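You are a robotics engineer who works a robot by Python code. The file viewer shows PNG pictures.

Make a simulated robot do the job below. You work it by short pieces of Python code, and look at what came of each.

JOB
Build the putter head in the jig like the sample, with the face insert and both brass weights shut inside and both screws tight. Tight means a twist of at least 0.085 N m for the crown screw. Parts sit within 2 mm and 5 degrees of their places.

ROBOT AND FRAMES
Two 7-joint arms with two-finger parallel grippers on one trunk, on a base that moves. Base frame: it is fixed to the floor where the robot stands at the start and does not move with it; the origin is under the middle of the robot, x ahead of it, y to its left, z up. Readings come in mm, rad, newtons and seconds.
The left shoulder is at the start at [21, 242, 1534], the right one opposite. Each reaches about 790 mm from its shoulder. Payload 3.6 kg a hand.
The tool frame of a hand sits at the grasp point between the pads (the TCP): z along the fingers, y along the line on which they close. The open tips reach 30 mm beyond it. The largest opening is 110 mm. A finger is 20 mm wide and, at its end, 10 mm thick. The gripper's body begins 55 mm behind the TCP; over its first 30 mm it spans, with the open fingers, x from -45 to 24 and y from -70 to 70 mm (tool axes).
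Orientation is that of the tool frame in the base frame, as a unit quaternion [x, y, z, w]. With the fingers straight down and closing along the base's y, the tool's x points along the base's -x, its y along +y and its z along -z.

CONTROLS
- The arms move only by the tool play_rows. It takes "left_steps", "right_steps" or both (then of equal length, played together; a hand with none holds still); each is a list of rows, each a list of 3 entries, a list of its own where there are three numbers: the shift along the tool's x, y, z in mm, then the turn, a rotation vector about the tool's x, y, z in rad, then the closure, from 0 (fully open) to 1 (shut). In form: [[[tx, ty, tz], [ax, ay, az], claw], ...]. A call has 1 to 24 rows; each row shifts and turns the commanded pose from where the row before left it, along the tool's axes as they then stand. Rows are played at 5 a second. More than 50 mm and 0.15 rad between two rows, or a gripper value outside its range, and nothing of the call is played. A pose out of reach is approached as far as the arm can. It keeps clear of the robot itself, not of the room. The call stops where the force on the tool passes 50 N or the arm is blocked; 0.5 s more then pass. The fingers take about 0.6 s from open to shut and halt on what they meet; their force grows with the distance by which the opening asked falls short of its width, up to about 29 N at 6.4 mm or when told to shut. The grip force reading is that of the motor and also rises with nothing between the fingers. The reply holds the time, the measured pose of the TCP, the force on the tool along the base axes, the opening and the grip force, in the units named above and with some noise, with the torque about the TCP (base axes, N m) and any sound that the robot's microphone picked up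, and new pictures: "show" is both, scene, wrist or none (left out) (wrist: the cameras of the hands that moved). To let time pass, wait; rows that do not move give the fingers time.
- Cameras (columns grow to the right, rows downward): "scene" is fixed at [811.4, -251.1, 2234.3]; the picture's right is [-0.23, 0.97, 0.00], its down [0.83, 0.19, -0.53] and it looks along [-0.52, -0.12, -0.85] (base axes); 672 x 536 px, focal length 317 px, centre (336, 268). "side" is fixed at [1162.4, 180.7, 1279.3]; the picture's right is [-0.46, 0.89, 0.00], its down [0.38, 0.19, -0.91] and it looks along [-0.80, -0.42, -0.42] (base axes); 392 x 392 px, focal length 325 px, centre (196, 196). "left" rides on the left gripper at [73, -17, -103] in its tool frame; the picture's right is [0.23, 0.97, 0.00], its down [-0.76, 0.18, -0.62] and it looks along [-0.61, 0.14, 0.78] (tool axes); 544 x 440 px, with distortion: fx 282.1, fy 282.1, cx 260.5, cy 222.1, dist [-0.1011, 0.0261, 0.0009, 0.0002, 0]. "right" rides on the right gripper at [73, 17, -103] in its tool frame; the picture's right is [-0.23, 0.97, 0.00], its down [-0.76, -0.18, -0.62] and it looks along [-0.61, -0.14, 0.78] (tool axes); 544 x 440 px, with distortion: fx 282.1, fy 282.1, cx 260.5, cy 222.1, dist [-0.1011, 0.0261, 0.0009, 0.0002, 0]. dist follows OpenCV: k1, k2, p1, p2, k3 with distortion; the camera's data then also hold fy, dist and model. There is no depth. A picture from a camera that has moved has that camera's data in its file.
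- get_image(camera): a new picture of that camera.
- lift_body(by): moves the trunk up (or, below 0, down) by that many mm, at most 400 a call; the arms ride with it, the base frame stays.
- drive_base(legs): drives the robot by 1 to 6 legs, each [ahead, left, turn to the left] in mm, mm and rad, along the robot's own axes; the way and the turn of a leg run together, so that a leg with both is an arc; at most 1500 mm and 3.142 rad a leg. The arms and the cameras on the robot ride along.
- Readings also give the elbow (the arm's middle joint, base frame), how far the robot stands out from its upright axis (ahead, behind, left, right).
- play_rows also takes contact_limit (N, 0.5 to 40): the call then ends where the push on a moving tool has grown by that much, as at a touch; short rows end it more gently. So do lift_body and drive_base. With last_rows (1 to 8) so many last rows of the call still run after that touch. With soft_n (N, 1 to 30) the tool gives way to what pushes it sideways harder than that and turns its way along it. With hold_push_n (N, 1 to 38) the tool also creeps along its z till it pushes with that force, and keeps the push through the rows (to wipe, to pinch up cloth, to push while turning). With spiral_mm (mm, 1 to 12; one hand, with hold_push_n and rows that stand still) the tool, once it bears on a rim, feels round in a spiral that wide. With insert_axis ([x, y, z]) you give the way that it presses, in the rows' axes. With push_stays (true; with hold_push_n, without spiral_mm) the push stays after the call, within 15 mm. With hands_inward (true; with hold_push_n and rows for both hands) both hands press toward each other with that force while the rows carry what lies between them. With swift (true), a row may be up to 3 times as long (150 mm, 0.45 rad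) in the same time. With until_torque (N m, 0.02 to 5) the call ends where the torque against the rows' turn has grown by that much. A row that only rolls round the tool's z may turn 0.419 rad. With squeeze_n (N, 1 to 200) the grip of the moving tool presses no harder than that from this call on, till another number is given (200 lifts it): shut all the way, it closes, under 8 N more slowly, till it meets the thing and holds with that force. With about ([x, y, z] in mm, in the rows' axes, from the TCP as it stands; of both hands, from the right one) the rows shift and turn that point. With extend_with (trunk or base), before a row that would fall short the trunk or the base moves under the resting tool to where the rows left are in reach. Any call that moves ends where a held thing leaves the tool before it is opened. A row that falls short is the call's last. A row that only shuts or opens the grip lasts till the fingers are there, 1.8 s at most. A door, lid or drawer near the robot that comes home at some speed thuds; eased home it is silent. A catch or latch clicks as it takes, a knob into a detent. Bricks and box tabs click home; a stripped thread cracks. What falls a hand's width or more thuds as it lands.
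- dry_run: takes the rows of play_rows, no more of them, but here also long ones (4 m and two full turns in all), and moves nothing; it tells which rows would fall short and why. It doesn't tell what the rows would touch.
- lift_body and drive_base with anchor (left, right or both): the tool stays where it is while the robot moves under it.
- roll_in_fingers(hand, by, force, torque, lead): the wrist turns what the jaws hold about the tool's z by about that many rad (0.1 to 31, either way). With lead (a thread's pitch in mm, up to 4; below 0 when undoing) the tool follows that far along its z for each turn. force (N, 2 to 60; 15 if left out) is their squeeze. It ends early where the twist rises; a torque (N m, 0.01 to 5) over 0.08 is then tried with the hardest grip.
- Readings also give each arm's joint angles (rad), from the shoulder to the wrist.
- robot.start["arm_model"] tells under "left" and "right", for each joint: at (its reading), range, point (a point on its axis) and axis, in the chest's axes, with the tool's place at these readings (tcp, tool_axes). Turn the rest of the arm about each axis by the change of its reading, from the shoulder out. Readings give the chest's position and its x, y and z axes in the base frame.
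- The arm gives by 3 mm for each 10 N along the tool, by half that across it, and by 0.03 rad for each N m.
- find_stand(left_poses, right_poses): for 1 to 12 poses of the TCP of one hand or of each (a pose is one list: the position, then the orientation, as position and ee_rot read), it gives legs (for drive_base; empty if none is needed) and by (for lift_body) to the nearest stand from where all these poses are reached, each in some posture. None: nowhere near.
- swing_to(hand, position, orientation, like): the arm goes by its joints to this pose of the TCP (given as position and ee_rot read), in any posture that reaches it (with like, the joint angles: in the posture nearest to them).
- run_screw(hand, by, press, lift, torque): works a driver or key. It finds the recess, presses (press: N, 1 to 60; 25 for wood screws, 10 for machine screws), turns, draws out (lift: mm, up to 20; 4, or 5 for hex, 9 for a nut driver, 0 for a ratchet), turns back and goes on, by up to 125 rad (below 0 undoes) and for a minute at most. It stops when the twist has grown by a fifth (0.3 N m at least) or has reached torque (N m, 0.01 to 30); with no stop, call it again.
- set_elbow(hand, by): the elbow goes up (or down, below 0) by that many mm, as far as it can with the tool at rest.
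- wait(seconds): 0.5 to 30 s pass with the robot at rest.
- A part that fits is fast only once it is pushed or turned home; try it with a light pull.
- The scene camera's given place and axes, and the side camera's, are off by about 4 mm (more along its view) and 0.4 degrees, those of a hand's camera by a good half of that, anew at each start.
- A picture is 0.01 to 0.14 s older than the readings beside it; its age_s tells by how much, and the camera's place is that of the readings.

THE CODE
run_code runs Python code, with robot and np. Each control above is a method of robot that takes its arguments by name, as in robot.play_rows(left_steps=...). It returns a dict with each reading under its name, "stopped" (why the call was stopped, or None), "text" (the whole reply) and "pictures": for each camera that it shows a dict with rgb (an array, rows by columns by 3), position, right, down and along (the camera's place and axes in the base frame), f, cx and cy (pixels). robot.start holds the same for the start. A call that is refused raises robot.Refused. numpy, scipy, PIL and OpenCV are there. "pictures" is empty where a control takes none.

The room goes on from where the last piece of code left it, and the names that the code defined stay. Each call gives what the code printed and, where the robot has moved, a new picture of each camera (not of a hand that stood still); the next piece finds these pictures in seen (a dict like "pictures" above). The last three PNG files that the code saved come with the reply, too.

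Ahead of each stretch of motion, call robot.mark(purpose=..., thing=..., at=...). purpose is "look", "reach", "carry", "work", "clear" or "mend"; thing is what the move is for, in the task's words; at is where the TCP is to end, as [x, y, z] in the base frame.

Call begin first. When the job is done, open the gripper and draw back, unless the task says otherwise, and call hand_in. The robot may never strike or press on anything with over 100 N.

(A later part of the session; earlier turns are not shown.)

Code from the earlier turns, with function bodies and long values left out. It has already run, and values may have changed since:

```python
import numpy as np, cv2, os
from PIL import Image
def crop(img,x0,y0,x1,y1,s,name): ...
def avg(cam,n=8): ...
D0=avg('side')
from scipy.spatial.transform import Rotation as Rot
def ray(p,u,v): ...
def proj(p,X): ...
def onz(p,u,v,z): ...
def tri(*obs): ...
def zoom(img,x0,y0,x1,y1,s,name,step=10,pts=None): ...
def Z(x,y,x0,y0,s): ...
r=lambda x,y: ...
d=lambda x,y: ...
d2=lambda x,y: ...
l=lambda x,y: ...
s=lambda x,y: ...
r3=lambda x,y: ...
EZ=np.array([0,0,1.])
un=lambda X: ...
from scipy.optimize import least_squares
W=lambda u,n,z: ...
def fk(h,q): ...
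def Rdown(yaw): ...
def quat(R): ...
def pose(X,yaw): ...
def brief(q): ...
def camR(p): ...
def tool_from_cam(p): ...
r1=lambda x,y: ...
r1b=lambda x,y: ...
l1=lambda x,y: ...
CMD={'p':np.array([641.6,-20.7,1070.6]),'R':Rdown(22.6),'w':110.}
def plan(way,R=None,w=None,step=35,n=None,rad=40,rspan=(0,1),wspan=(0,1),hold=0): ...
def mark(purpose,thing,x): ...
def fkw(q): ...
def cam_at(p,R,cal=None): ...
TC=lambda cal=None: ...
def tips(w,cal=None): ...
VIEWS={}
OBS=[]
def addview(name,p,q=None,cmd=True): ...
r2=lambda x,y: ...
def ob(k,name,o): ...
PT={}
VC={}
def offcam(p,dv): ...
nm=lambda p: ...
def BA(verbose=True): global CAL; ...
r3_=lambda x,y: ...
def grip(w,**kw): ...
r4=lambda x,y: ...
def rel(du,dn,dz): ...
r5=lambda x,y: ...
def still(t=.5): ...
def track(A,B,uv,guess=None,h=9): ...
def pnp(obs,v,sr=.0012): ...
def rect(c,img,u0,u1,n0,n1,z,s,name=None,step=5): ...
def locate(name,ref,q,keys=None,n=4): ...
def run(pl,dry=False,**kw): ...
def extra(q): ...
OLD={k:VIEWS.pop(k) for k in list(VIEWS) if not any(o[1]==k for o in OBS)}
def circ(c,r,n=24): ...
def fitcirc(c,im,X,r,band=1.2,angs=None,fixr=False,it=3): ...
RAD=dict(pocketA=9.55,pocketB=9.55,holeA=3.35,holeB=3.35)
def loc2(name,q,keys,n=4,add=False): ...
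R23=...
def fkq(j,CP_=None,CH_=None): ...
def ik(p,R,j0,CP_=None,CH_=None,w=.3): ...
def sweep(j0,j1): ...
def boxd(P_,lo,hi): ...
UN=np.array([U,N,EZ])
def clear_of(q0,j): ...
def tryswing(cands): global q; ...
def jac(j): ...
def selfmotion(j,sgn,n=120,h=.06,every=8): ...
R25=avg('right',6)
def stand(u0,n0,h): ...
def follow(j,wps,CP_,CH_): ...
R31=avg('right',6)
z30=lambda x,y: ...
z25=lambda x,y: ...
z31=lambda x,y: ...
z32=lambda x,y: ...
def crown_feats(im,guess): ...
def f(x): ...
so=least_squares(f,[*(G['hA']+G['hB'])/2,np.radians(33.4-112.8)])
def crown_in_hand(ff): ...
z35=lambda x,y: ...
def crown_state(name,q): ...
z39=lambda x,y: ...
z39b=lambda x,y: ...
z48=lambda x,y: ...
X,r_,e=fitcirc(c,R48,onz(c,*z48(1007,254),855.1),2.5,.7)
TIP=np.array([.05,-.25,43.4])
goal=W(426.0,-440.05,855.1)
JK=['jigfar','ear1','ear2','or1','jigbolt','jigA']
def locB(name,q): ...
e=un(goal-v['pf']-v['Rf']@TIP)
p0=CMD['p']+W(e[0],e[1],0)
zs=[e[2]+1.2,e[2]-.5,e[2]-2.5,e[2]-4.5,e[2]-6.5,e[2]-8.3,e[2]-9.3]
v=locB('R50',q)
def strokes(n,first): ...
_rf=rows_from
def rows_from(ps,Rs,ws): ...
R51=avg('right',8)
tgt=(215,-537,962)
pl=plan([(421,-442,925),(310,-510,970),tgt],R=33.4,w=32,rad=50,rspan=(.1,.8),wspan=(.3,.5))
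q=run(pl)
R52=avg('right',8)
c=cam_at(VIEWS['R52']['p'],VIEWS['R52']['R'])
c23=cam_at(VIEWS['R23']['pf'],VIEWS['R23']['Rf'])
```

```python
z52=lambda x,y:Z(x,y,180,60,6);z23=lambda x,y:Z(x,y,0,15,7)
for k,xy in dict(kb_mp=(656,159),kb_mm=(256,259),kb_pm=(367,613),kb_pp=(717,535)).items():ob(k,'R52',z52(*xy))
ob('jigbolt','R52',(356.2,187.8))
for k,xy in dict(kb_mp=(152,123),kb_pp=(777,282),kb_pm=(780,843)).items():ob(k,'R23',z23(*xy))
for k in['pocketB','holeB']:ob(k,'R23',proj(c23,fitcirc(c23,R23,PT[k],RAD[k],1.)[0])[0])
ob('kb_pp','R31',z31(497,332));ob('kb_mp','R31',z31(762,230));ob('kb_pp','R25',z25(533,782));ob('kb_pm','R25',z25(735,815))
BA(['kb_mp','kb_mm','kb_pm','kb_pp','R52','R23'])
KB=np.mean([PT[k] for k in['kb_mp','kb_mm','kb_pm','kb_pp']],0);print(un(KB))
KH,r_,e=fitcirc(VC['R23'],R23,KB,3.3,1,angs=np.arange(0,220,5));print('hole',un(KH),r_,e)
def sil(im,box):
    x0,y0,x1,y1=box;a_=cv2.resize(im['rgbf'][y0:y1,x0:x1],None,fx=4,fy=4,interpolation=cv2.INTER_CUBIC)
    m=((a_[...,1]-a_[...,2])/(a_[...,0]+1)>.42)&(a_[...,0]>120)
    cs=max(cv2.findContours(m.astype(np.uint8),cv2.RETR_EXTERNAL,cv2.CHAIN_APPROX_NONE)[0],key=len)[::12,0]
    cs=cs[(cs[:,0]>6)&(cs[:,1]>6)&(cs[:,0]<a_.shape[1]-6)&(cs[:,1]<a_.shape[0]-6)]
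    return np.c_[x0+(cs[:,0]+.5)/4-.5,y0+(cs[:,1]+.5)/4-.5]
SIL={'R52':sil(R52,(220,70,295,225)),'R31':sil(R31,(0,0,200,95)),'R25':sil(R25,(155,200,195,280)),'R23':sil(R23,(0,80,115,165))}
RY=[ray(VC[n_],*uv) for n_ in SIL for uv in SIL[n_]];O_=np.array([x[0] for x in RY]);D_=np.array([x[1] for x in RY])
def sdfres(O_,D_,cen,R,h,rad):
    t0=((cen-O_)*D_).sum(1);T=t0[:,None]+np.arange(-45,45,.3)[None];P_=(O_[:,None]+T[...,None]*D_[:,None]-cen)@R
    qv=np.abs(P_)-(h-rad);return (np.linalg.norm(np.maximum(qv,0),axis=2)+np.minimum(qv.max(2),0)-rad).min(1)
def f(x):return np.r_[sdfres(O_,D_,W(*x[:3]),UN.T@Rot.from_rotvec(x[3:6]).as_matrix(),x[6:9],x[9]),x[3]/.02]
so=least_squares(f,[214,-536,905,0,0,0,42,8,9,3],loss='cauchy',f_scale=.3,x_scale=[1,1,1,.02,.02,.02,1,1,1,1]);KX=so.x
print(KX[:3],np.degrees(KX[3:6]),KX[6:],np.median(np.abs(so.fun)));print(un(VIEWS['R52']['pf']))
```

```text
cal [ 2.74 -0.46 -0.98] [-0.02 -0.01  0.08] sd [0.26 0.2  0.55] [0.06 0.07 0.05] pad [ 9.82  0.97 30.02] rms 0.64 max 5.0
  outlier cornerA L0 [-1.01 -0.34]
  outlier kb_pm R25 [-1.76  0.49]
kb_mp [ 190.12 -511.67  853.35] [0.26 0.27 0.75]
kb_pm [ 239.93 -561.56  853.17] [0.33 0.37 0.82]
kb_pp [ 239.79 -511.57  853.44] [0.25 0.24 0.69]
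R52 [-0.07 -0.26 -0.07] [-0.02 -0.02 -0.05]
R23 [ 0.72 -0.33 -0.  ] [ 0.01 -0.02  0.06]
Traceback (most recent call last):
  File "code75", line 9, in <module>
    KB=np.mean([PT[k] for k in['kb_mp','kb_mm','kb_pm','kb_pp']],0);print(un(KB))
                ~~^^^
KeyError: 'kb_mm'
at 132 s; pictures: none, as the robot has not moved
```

```python
OBS[:]=[o for o in OBS if o[:2]!=('kb_pm','R25')]
KB=(PT['kb_mp']+PT['kb_pm'])/2;print(un(KB))
KH,r_,e=fitcirc(VC['R23'],R23,KB,3.3,1,angs=np.arange(0,220,5));print('hole',un(KH),r_,e)
def sil(im,box):
    x0,y0,x1,y1=box;a_=cv2.resize(im['rgbf'][y0:y1,x0:x1],None,fx=4,fy=4,interpolation=cv2.INTER_CUBIC)
    m=((a_[...,1]-a_[...,2])/(a_[...,0]+1)>.40)&(a_[...,0]>120)
    cs=max(cv2.findContours(m.astype(np.uint8),cv2.RETR_EXTERNAL,cv2.CHAIN_APPROX_NONE)[0],key=len)[::12,0]
    cs=cs[(cs[:,0]>6)&(cs[:,1]>6)&(cs[:,0]<a_.shape[1]-6)&(cs[:,1]<a_.shape[0]-6)]
    return np.c_[x0+(cs[:,0]+.5)/4-.5,y0+(cs[:,1]+.5)/4-.5]
SIL={'R52':sil(R52,(220,70,295,225)),'R31':sil(R31,(0,0,200,95)),'R25':sil(R25,(155,200,195,280)),'R23':sil(R23,(0,80,115,165))}
RY=[ray(VC[n_],*uv) for n_ in SIL for uv in SIL[n_]];O_=np.array([x[0] for x in RY]);D_=np.array([x[1] for x in RY])
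def sdfres(O_,D_,cen,R,h,rad):
    t0=((cen-O_)*D_).sum(1);T=t0[:,None]+np.arange(-45,45,.3)[None];P_=(O_[:,None]+T[...,None]*D_[:,None]-cen)@R
    qv=np.abs(P_)-(h-rad);return (np.linalg.norm(np.maximum(qv,0),axis=2)+np.minimum(qv.max(2),0)-rad).min(1)
def f(x):return np.r_[sdfres(O_,D_,W(*x[:3]),UN.T@Rot.from_rotvec(x[3:6]).as_matrix(),x[6:9],x[9]),x[3]/.02]
so=least_squares(f,[214,-536,905,0,0,0,42,8,9,3],loss='cauchy',f_scale=.3,x_scale=[1,1,1,.02,.02,.02,1,1,1,1]);KX=so.x
print(KX[:3],np.degrees(KX[3:6]),KX[6:],np.median(np.abs(so.fun)));print(un(VIEWS['R52']['pf']))
zoom(R52['rgb'],210,65,310,230,5,'a.png',pts=SIL['R52']);zoom(R31['rgb'],0,0,210,100,5,'b.png',pts=SIL['R31'])
```

```text
[ 215.03 -536.62  853.26]
hole [ 214.71 -536.69  853.26] 3.46376214141095 0.05115522477748602
[ 214.76 -536.47  904.17] [0.7  0.71 0.25] [42.31  8.66 11.12  4.58] 0.11339016592715101
[ 216.05 -537.23  964.9 ]
at 132 s; pictures: a.png, b.png
```

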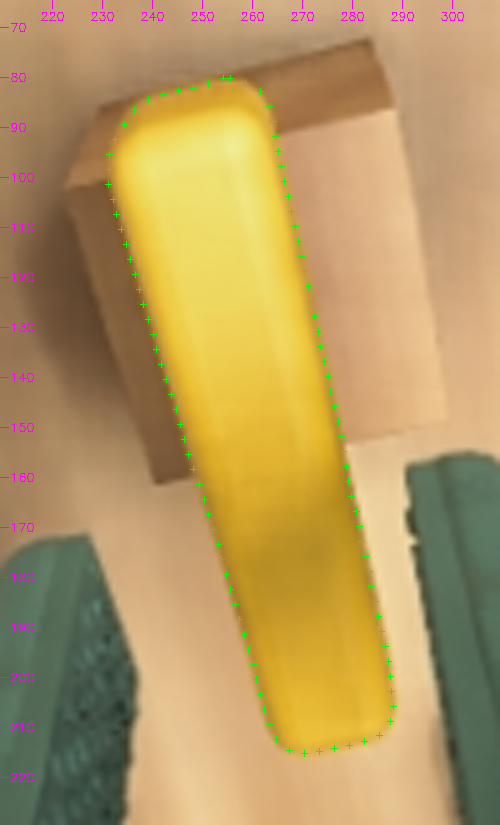

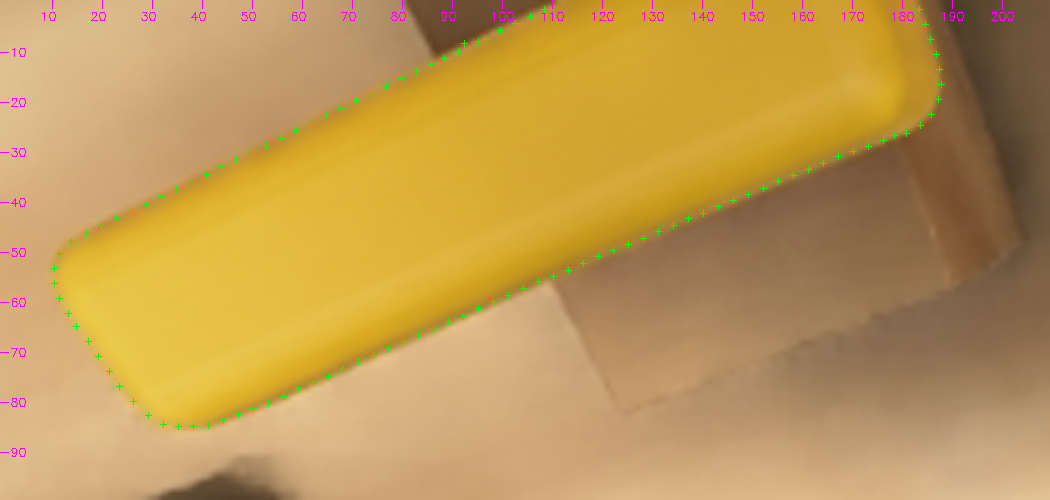

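```python
v=VIEWS['R52'];CMD.update(p=v['pf'].copy(),R=v['Rf'].copy())
tgt=(214.8,-536.55,903.5)
mark('reach','hex key',tgt)
q=run(plan([tgt],R=33.6,w=26,n=4))
R53=avg('right',6);addview('R53',R53,q,False)
def key_in_hand(im,z0,held):
    S_=sil(im,(200,90,320,275));tc=TC()
    S_=S_[(S_[:,1]<158)]
    RY=[ray(tc,*uv) for uv in S_];O_=np.array([x[0] for x in RY]);D_=np.array([x[1] for x in RY])
    f=lambda x:np.r_[sdfres(O_,D_,x[:3],Rot.from_rotvec(x[3:6]).as_matrix(),KX[6:9],KX[9])/.3,(x[2]-z0)/.3,x[3]/.005,x[4]/.005,x[1]/(.2 if held else 3)]
    so=least_squares(f,[0,0,z0,0,0,0],loss='soft_l1',x_scale=[1,1,1,.02,.02,.02]);print('key',so.x[:3],np.degrees(so.x[3:]),np.median(np.abs(so.fun)));return so.x,S_
v=VIEWS['R53'];print(un(v['p']))
kx,S_=key_in_hand(R53,(v['p'][2]*2+903.5)/3-904.2,False)
zoom(R53['rgb'],190,70,340,275,5,'a.png',pts=np.r_[S_,proj(cam_at(v['p'],v['R']),[PT['kb_mp'],PT['kb_pp']])])
```

```text
t 132.7 stop None | un [ 215.2  -537.42  903.4 ] yaw 33.83 tilt(u,n) -0.08 0.14 F [1.61 0.26 0.3 ] M [0.02, -0.02, 0.01] w 26.1 g 0.0
[ 215.62 -537.06  903.4 ]
key [ 0.44  0.97 -1.02] [-0.36  0.07 -1.08] 0.29705288034635124
at 133 s; pictures: scene, right, side, a.png
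```

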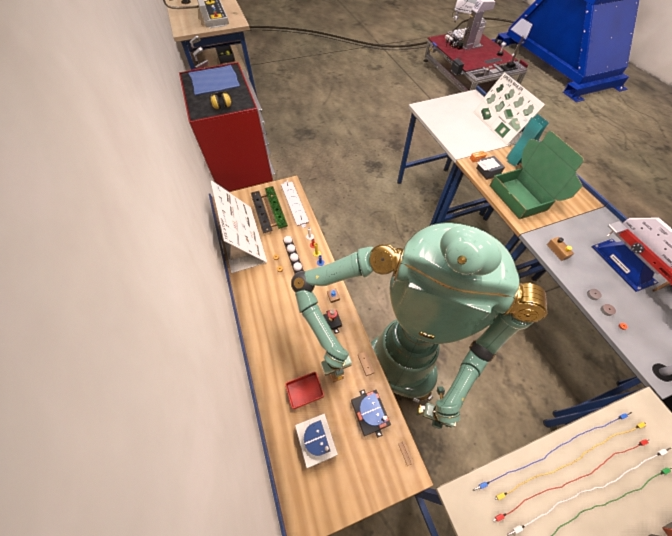

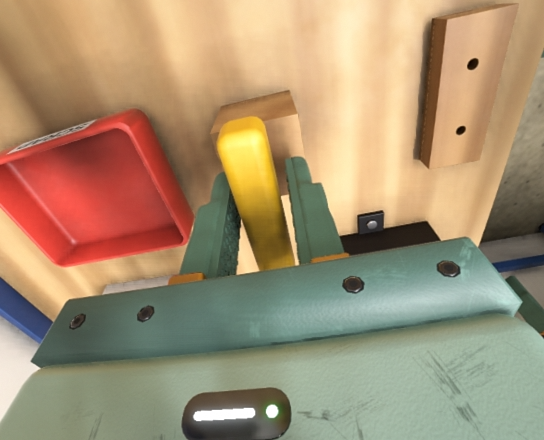

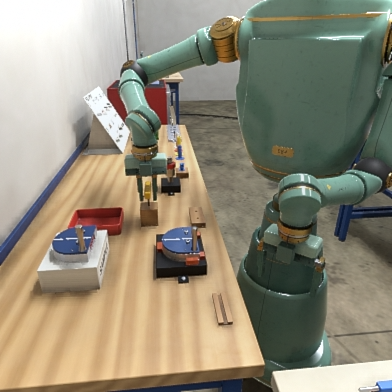

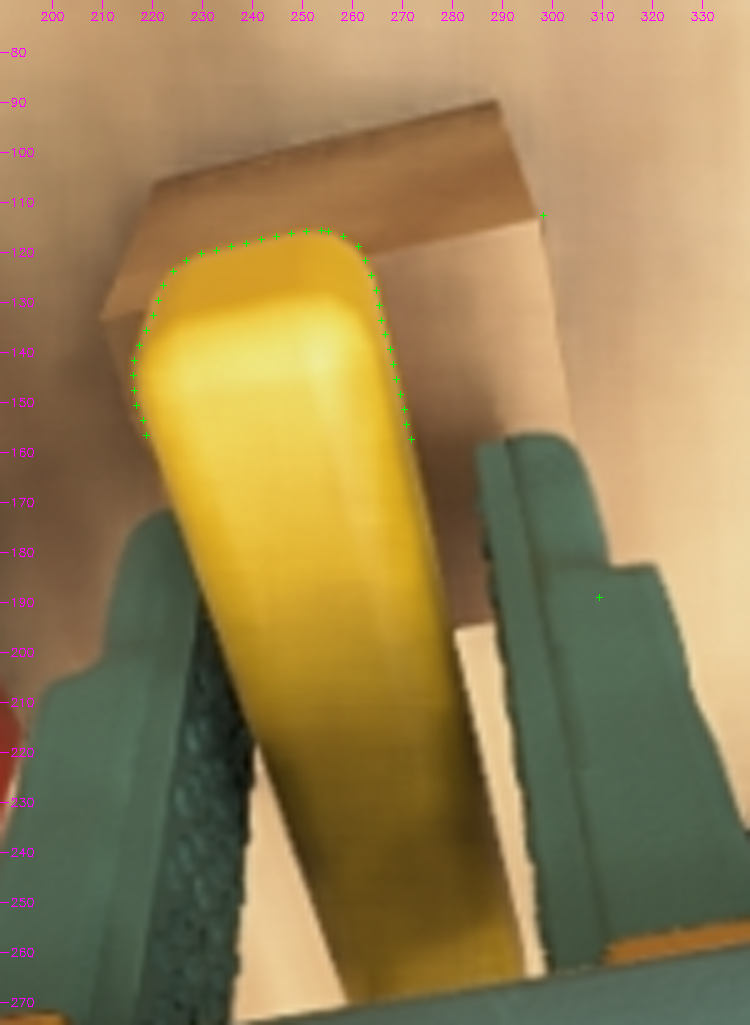

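```python
p1=CMD['p']+CMD['R']@[.4,.4,0]
q=run(([p1,p1],[CMD['R']]*2,[22,0]),squeeze_n=200)
R54=avg('right',6);addview('R54',R54,q,False);v=VIEWS['R54'];KEYHOME=(v['p'].copy(),v['R'].copy());print(un(v['p']))
kx,S_=key_in_hand(R54,-.9,True)
if 13<q['right_width']<19:
    tgt=(382.1,-440.15,983)
    mark('carry','hex key',tgt)
    x=un(CMD['p'])
    q=run(plan([(x[0],x[1],995),(382.1,-440.15,995),tgt],rad=32,step=26));print(q['right_joint angles'])
    R55=avg('right',8);addview('R55',R55,q,False);v=VIEWS['R55'];c=cam_at(v['p'],v['R'])
    kx,S_=key_in_hand(R55,-.9,True)
    zoom(R55['rgb'],190,40,330,180,7,'a.png',pts=proj(c,[PT[k] for k in ['cdA','jigA','jigbolt']]+[W(382.1,-440.15,863.6)]))
    D9=avg('side',10);zoom(D9['rgb'],165,180,210,245,16,'b.png',5,pts=proj(VC['D'],[v['p']+v['R']@[0,8,z] for z in (80,90,100,110)]))
```

```text
t 133.5 stop None | un [ 215.06 -536.01  903.  ] yaw 33.83 tilt(u,n) -0.08 0.14 F [-0.39 -0.58  1.6 ] M [0.0, 0.03, -0.02] w 17.4 g 28.7
[ 215.29 -536.05  902.29]
key [-0.07  0.13 -1.09] [-0.27  0.08  0.05] 0.3018176000898798
t 136.8 stop None | un [ 381.61 -438.73  981.2 ] yaw 33.94 tilt(u,n) 0.00 0.00 F [ 0.   -0.72 -0.4 ] M [0.01, -0.01, -0.02] w 17.4 g 28.8
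[1.267, 0.545, -1.477, 1.778, 1.831, -1.864, 1.096]
key [-0.75 -0.07 -0.83] [ 0.08 -0.06 -0.1 ] 0.2535400999483247
at 137 s; pictures: scene, right, side, a.png, b.png
```

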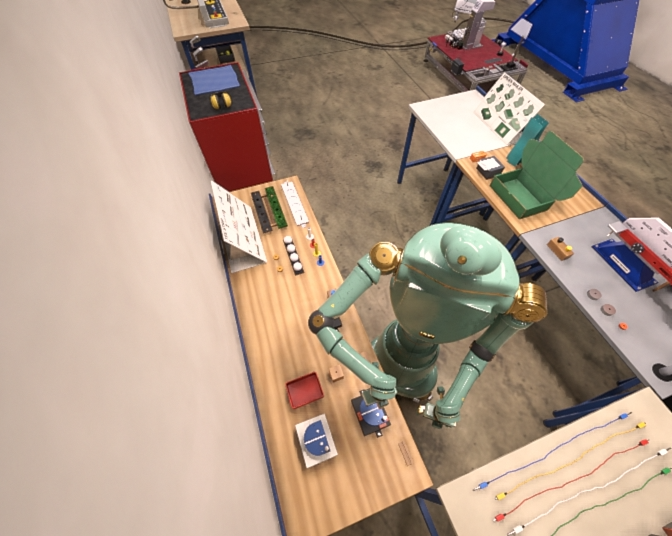

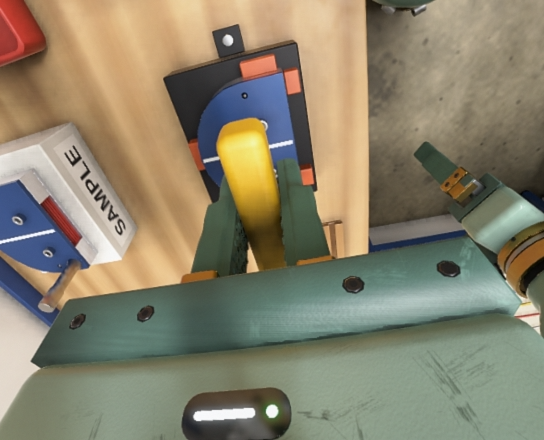

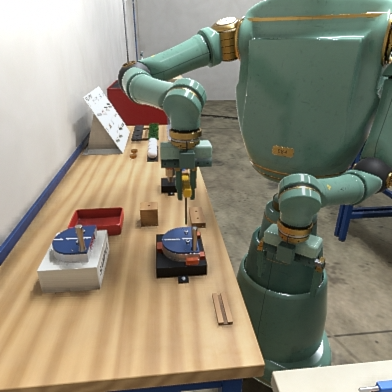

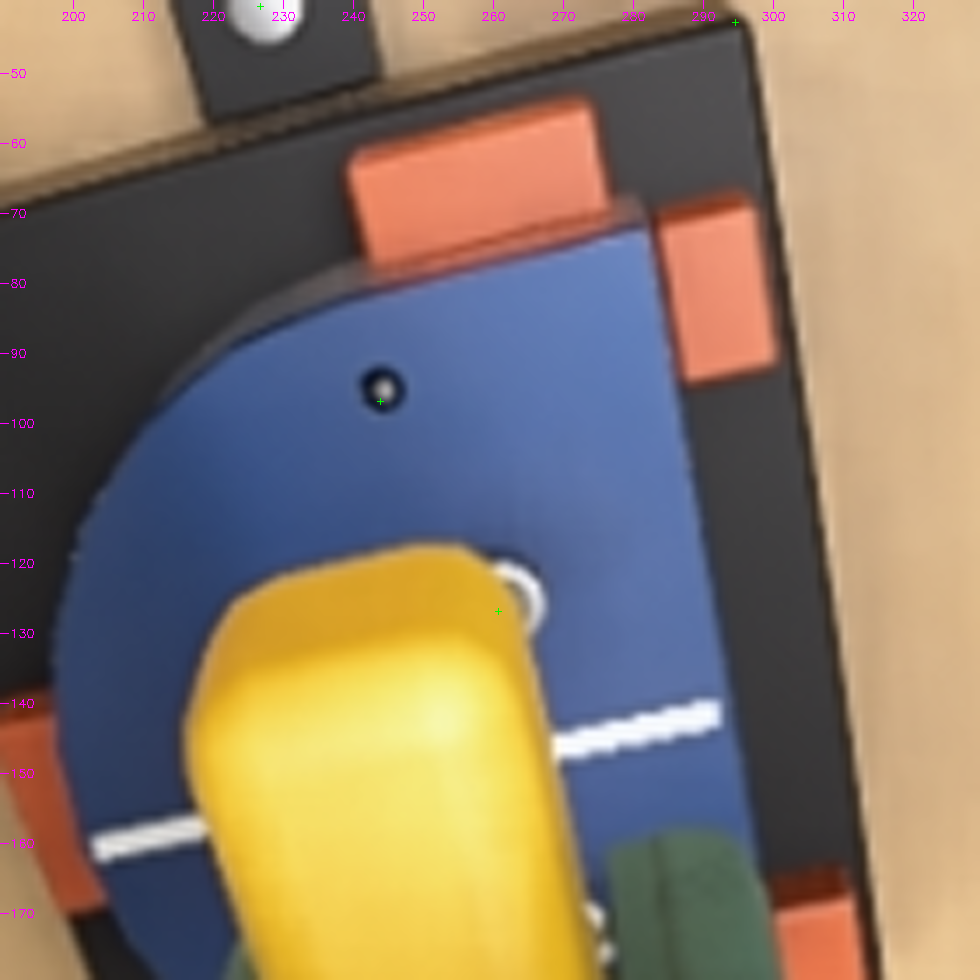

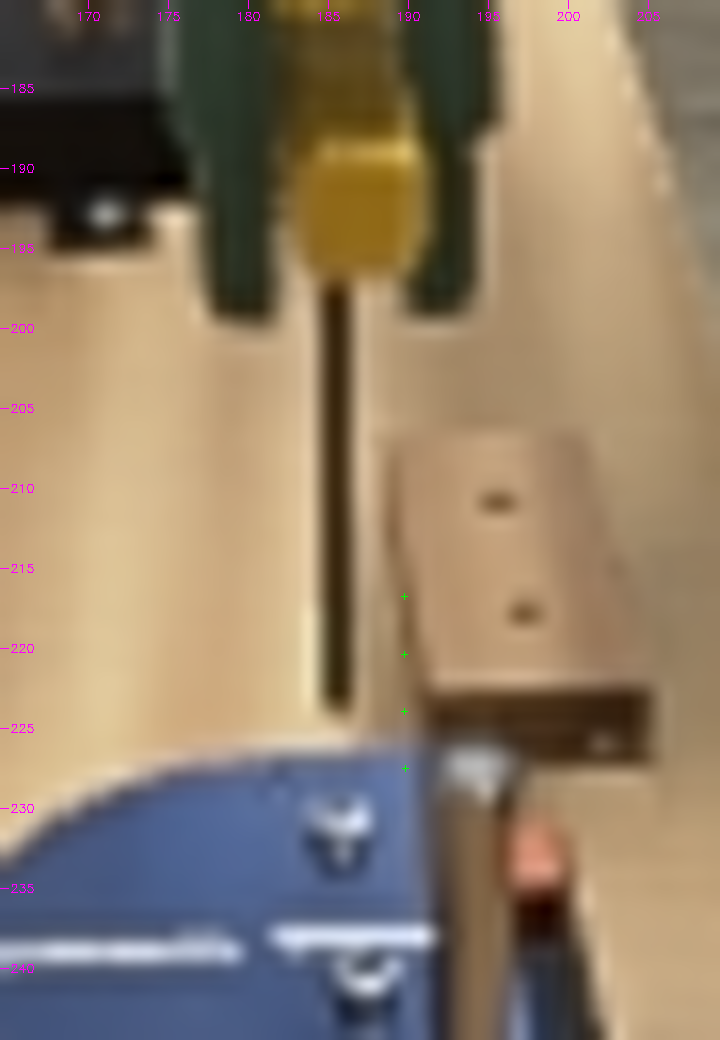

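```python
a_=[cv2.resize(x['rgb'][105:175,208:278],None,fx=9,fy=9,interpolation=cv2.INTER_CUBIC) for x in (R54,R55)]
Image.fromarray(np.hstack(a_)).save('a.png')
for im in (R54,R55):
    print(np.round(im['rgbf'][112:142,240:244,1].mean(1)).astype(int))
z55=lambda x,y:Z(x,y,190,40,7)
ob('jigbolt','R55',(227.6,40.2));ob('jigA','R55',z55(751,22));ob('sample corner','R55',(21.5,179))
ob('jigB','R55',(163.2,78.3));ob('jigB','R30',z30(1146,321));ob('jigB','R39',z39b(88,108));ob('jigB','R25',z25(595,386))
BA(['R55','jigB','sample corner']);v=VIEWS['R55'];print(un(v['pf']),np.degrees(un(v['Rf'][:,2])))
print('dowel',un(onz(VC['R55'],*z55(384,389),854.5)))
S2=avg('scene',10);zoom(S2['rgb'],345,370,410,440,14,'b.png',pts=proj(VC['S'],[v['pf']+v['Rf']@[0,0,100]]))
```

```text
[120 121 123 124 124 123 128 142 157 159 160 160 160 159 159 159 159 159 160 167 177 190 202 209 215 219 223 226 227 229]
[ 84  83  82  82  81  78  81 118 158 163 162 161 161 162 162 162 161 161 162 169 180 193 204 213 218 223 227 229 230 233]
cal [ 2.79 -0.28 -0.98] [ 0.04 -0.03  0.09] sd [0.26 0.19 0.55] [0.06 0.07 0.05] pad [ 9.83  0.98 30.02] rms 0.63 max 3.1
  outlier sample corner D [0.42 1.05]
  outlier sample corner R55 [-1.09  0.01]
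jigB [ 333.31 -514.93  828.87] [0.25 0.22 0.68]
sample corner [ 369.57 -656.59  879.89] [0.4  0.52 1.04]
R55 [-0.3  -0.74  0.47] [-0.1  -0.09 -0.08]
[ 380.74 -439.63  981.15] [ -0.08  -0.11 -57.3 ]
dowel [ 357.35 -448.72  854.5 ]
at 137 s; pictures: a.png, b.png
```

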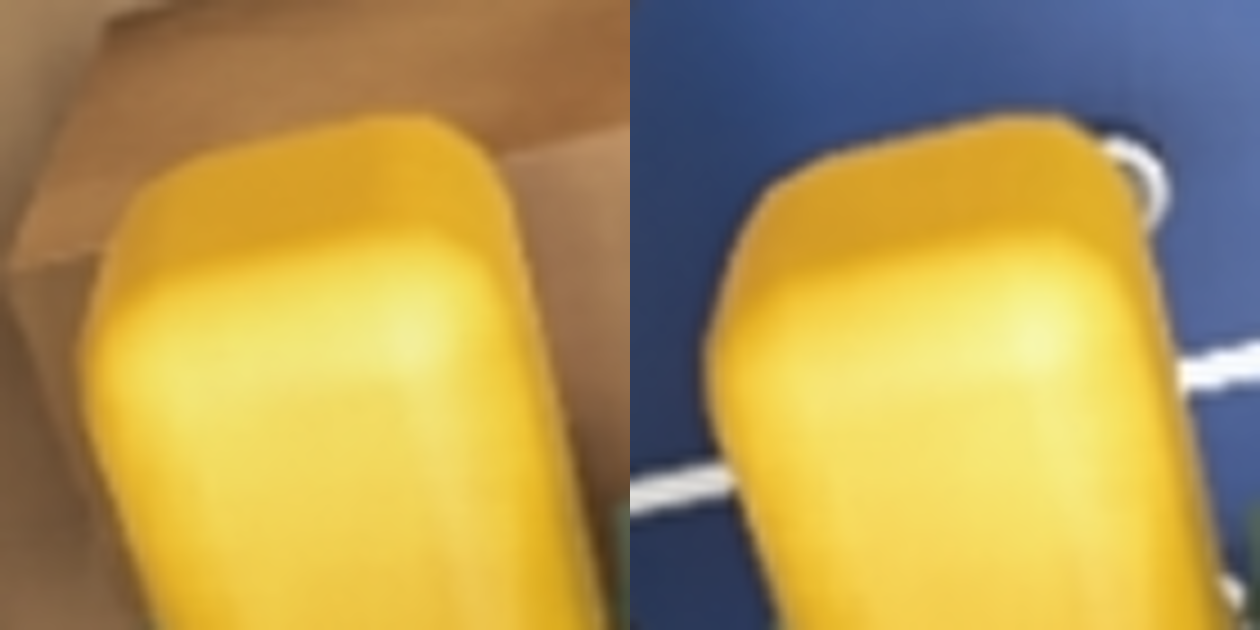

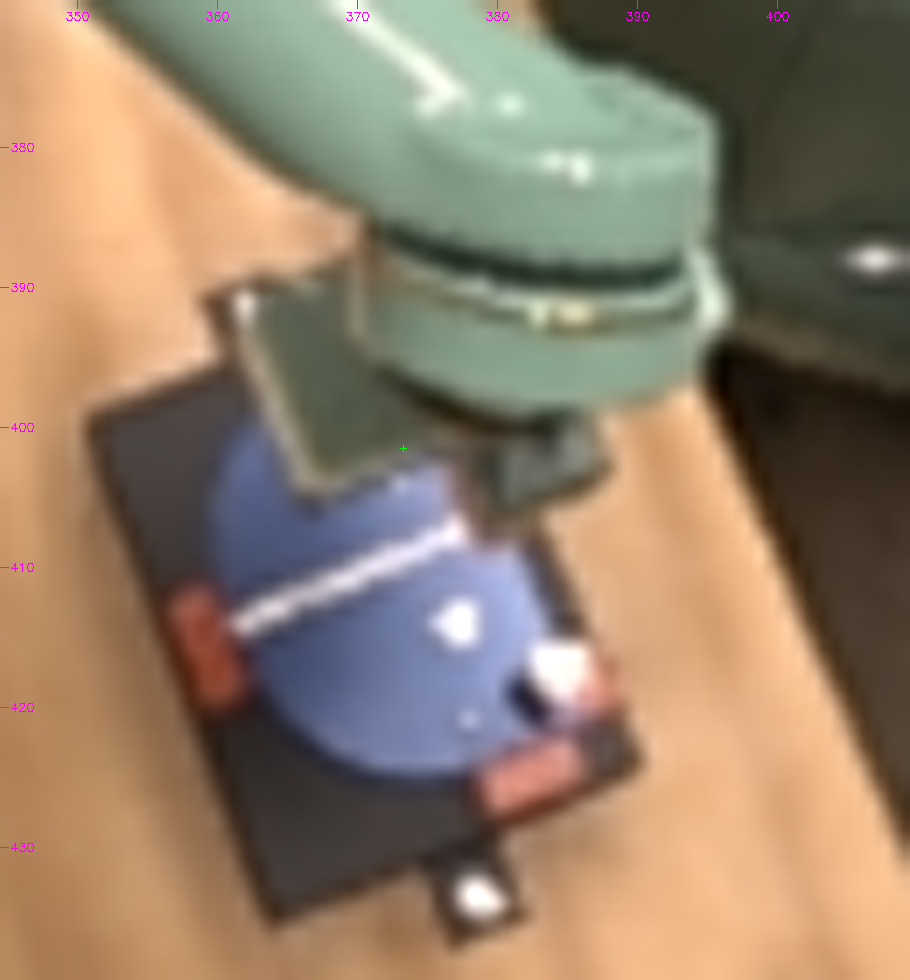

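```python
OBS[:]=[o for o in OBS if o[:2]!=('sample corner','R55')]
BA(['R55']);v=VIEWS['R55'];print(un(v['pf']),'dowel',un(onz(VC['R55'],*z55(384,389),854.5)))
KT=np.array([0,0,99.5]);SA=W(382.1,-440.15,863.6);SB=W(426.15,-440.05,863.7)
e=un(SA+EZ*6-v['pf']-v['Rf']@KT);print(e)
mark('carry','hex key',(382.1,-440.15,969))
q=run(plan([rel(*e)],n=2))
v=locate('R56','R55',q);OLD['R56']=VIEWS.pop('R56');e=un(SA-v['pf']-v['Rf']@KT);print('err',e)
if np.hypot(e[0],e[1])<1.5:
    mark('work','crown screw',(382.1,-440.15,958))
    q=robot.run_screw(hand='right',by=26,press=10,lift=5,torque=.18);brief(q);extra(q);print(q['right_joint angles'])
D10=avg('side',8);zoom(D10['rgb'],165,190,210,255,14,'a.png',5)
```

```text
cal [ 2.67 -0.39 -0.94] [0.   0.   0.08] sd [0.26 0.19 0.55] [0.06 0.07 0.05] pad [ 9.82  0.96 30.01] rms 0.59 max 2.8
R55 [-0.12 -0.75 -0.15] [-0.05 -0.04  0.03]
[ 380.92 -439.64  980.54] dowel [ 357.37 -448.49  854.5 ]
[  1.35  -0.44 -11.44]
t 137.6 stop None | un [ 382.97 -439.03  970.7 ] yaw 33.72 tilt(u,n) -0.14 -0.08 F [-0.55 -0.11 -0.9 ] M [0.01, -0.02, -0.02] w 17.4 g 29.1
R56 3 [ 382.9  -439.83  969.14]
err [-0.89 -0.34 -6.04]
t 195.2 stop None | un [ 382.51 -441.    966.  ] yaw -44.31 tilt(u,n) 0.19 0.13 F [-0.33 -0.5   0.4 ] M [-0.02, -0.02, 0.01] w 17.4 g 29.3
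    turned: 2.635
[1.349, 0.539, -1.63, 1.751, 1.799, -1.689, 2.398]
at 195 s; pictures: scene, right, side, a.png
```

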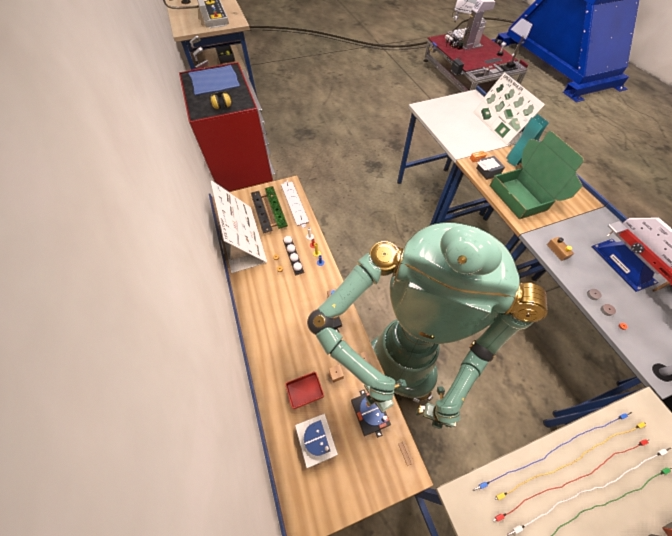

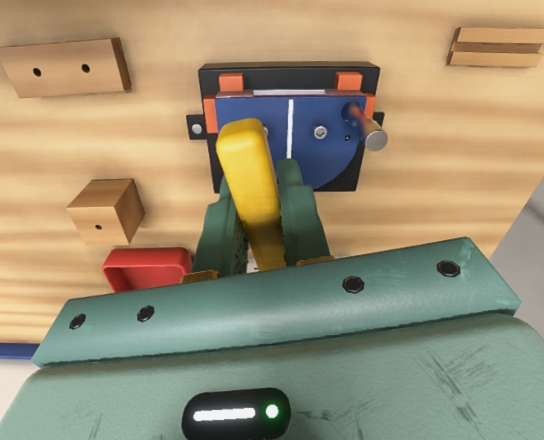

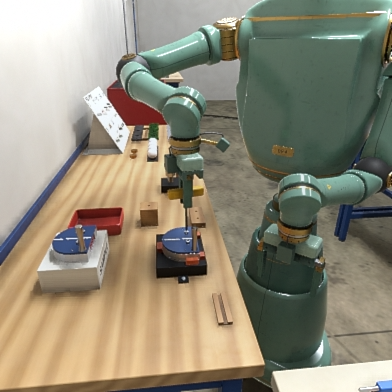

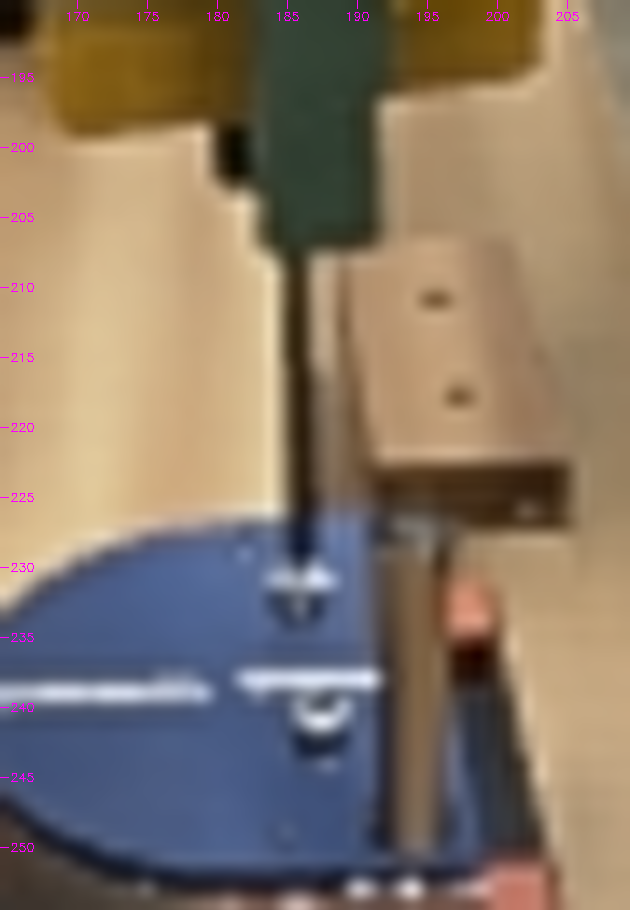

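```python
print([ln for ln in q['text'].split('\n') if not ln.startswith(('left','chest'))])
R57=avg('right',8);addview('R57',R57,q,False);c=cam_at(VIEWS['R57']['p'],VIEWS['R57']['R'])
zoom(R57['rgb'],170,45,400,210,5,'a.png',pts=proj(c,[PT[k] for k in ['cdB','jigA','jigB','jigfar','jigbolt']]+[SA,SB]))
def shaft(im,bg,y0,y1):
    g=im['rgbf'][y0:y1,181:190,0]/bg['rgbf'][y0:y1,181:190,0];o=[]
    for i,row in enumerate(g):
        w_=np.clip(1-row/np.median(row[:2]),0,1)**2;o.append((y0+i,181+(w_*np.arange(9)).sum()/w_.sum()))
    return np.array(o)
for im,y0,y1,n_ in[(D9,201,223,'R55'),(D10,209,226,'R57')]:
    o=shaft(im,D0,y0,y1);print(o[:,1].round(2));v=VIEWS[n_];print(proj(VC['D'],[v.get('pf',v['p'])+v['R']@[0,0,z] for z in(35,100)]))
print(proj(VC['D'],[SA,SB]))
a_=[cv2.resize(x['rgb'][105:175,208:278],None,fx=8,fy=8,interpolation=cv2.INTER_CUBIC) for x in (R55,R57)]
Image.fromarray(np.hstack(a_)).save('b.png')
```

```text
['t: 195.2', 'right_position: [562.1, -157.6, 966.0]', 'right_ee_rot: [0.377, 0.926, 0.002, 0.0]', 'right_wrist_force: [0.0, -0.6, 0.4]', 'right_moment: [-0.02, -0.02, 0.01]', 'right_width: 17.4', 'right_grasp_force: 29.3', 'right_joint angles: [1.349, 0.539, -1.63, 1.751, 1.799, -1.689, 2.398]', 'right_elbow: [410.9, -398.8, 1208.3]', 'trunk travel left (down, up): [-407.0, 356.0]', 'robot x, y, heading: [149.9, 17.8, -0.131]', 'stands out: [487.0, 306.0, 297.0, 439.0]', 'turned: 2.635']
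[185.57 185.56 185.56 185.56 185.55 185.54 185.52 185.51 185.52 185.53 185.56 185.58 185.62 185.62 185.62 185.62 185.64 185.67 185.64 185.64 185.66
 185.64]
[[185.99 200.17]
 [186.22 224.17]]
[185.73 185.73 185.75 185.73 185.74 185.75 185.81 186.1  186.28 186.37 186.41 186.4  186.41 186.43 186.45 186.49 186.58]
[[185.73 206.16]
 [186.07 229.82]]
[[186.09 230.45]
 [187.55 240.14]]
at 195 s; pictures: a.png, b.png
```

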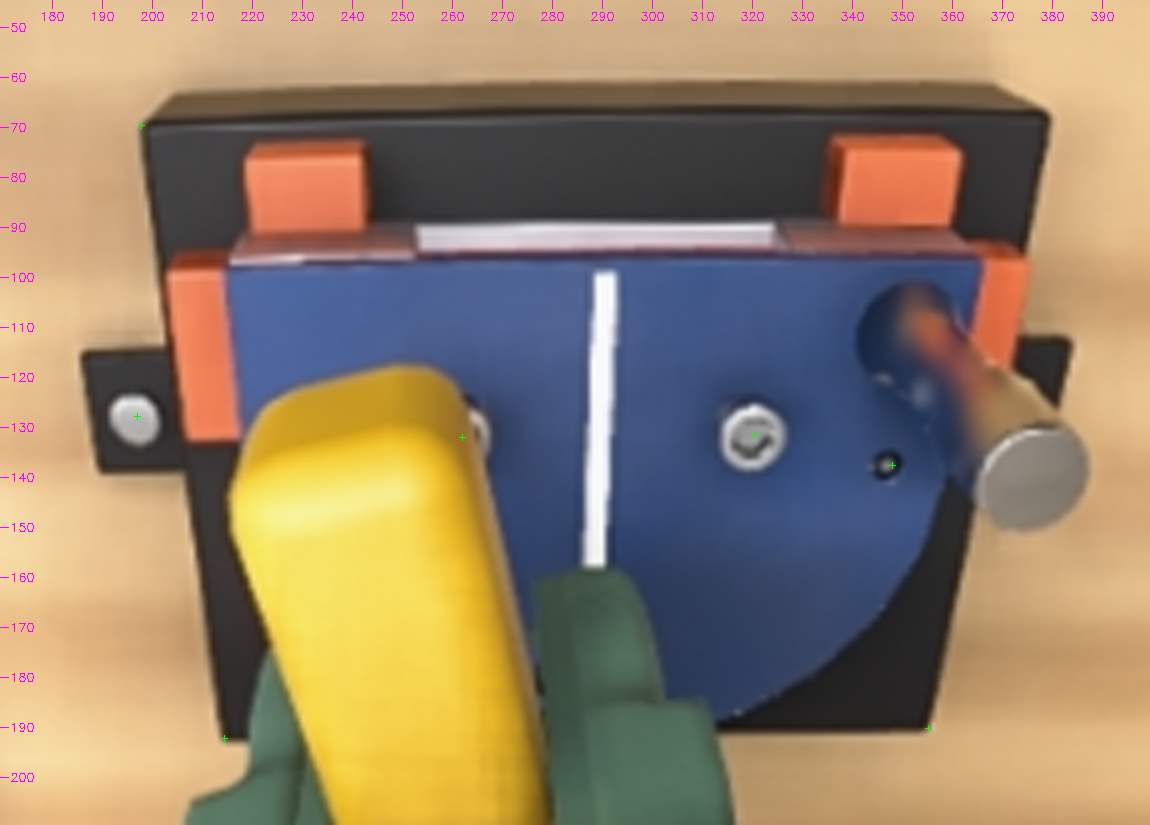

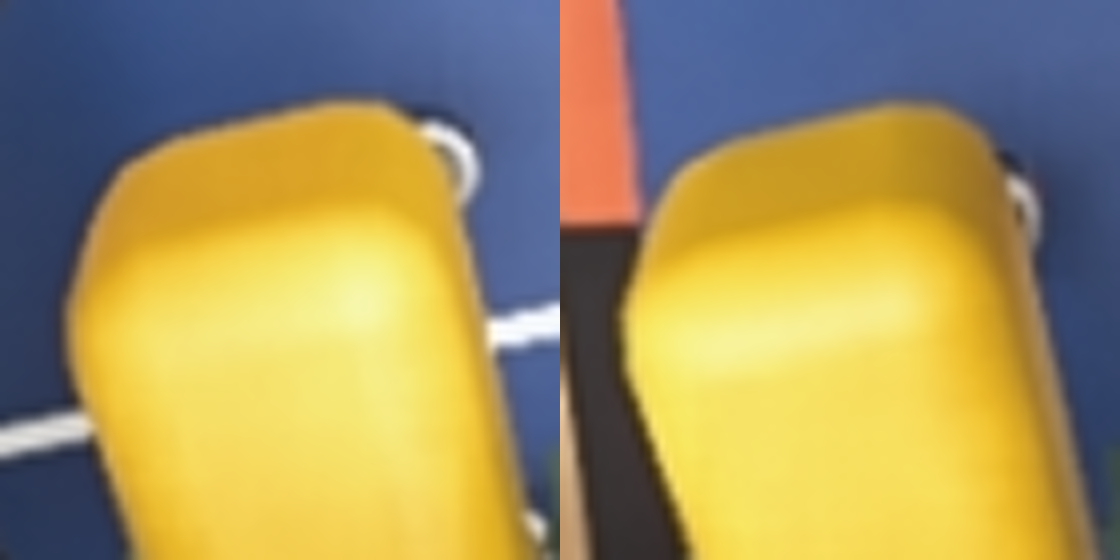

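```python
z57=lambda x,y:Z(x,y,170,45,5)
for k,xy in dict(jigA=(140,127),jigB=(221,742),jigfar=(926,731),jigbolt=(135,419)).items():ob(k,'R57',z57(*xy))
ob('jigC','R57',z57(1052,116));ob('jigC','R30',z30(162,776));ob('jigC','R51',Z(954,908,130,0,4.5));ob('jigB','R51',(72,53.5));ob('jigC','R17',(393.7,117.3))
BA(['R57','jigC','jigB','jigA','jigfar']);v=VIEWS['R57']
KT=np.array([1.3,-.2,99.5]);print('tip',un(v['pf']+v['Rf']@KT))
CMD.update(p=v['pf'].copy(),R=v['Rf'].copy(),w=0)
def roll(angs,**kw):
    rows=[[[0,0,0],[0,0,float(a_)],1.0] for a_ in angs]
    q=robot.play_rows(right_steps=rows,about=KT.tolist(),**kw);brief(q);extra(q)
    print('   ',q['right_joint angles'],q.get("right joints allow a turn about the tool's z of"));return q
def prof(total,vmax=.41):
    n=int(np.ceil(abs(total)/vmax+1));w_=np.ones(n);w_[0]=w_[-1]=.5;return w_/w_.sum()*total
print(robot.dry_run(right_steps=[[[0,0,0],[0,0,float(a_)],1.0] for a_ in prof(-5.236)])['text'])
mark('work','crown screw',tuple(un(v['pf'])))
q=roll(prof(-5.236))
R58=avg('right',8);addview('R58',R58,q,False);c=cam_at(VIEWS['R58']['p'],VIEWS['R58']['R'])
zoom(R58['rgb'],150,0,390,210,5,'a.png',pts=proj(c,[PT[k] for k in ['jigC','jigA','jigB','jigfar','jigbolt','jigbolt2']]+[SA,SB]))
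D11=avg('side',8);zoom(D11['rgb'],165,190,210,255,14,'b.png',5);print(shaft(D11,D0,209,226)[:,1].round(2))
```

```text
cal [ 2.71 -0.42 -1.03] [-0.01  0.01  0.07] sd [0.25 0.19 0.54] [0.06 0.06 0.05] pad [ 9.83  0.98 30.02] rms 0.6 max 2.8
jigA [ 332.57 -401.1   828.75] [0.2  0.2  0.65]
jigB [ 333.44 -514.93  828.76] [0.22 0.2  0.65]
jigC [ 476.32 -399.7   827.07] [0.33 0.34 0.85]
jigfar [ 476.13 -514.92  827.46] [0.28 0.2  0.69]
R57 [ 0.29  0.43 -0.15] [0.04 0.01 0.09]
tip [ 381.95 -438.48  865.75]
every row is in reach
t 198.5 stop None | un [ 381.25 -439.09  966.4 ] yaw -104.22 tilt(u,n) 0.20 0.36 F [-1.02 -0.28 -0.7 ] M [0.01, 0.0, -0.03] w 17.4 g 28.7
    [1.065, 0.513, -1.26, 1.758, 1.77, -2.035, -2.77] [5.934, -0.175]
[185.69 185.67 185.69 185.71 185.73 185.76 185.89 186.14 186.37 186.46 186.55 186.61 186.57 186.58 186.59 186.65 186.86]
at 198 s; pictures: scene, right, side, a.png, b.png
```

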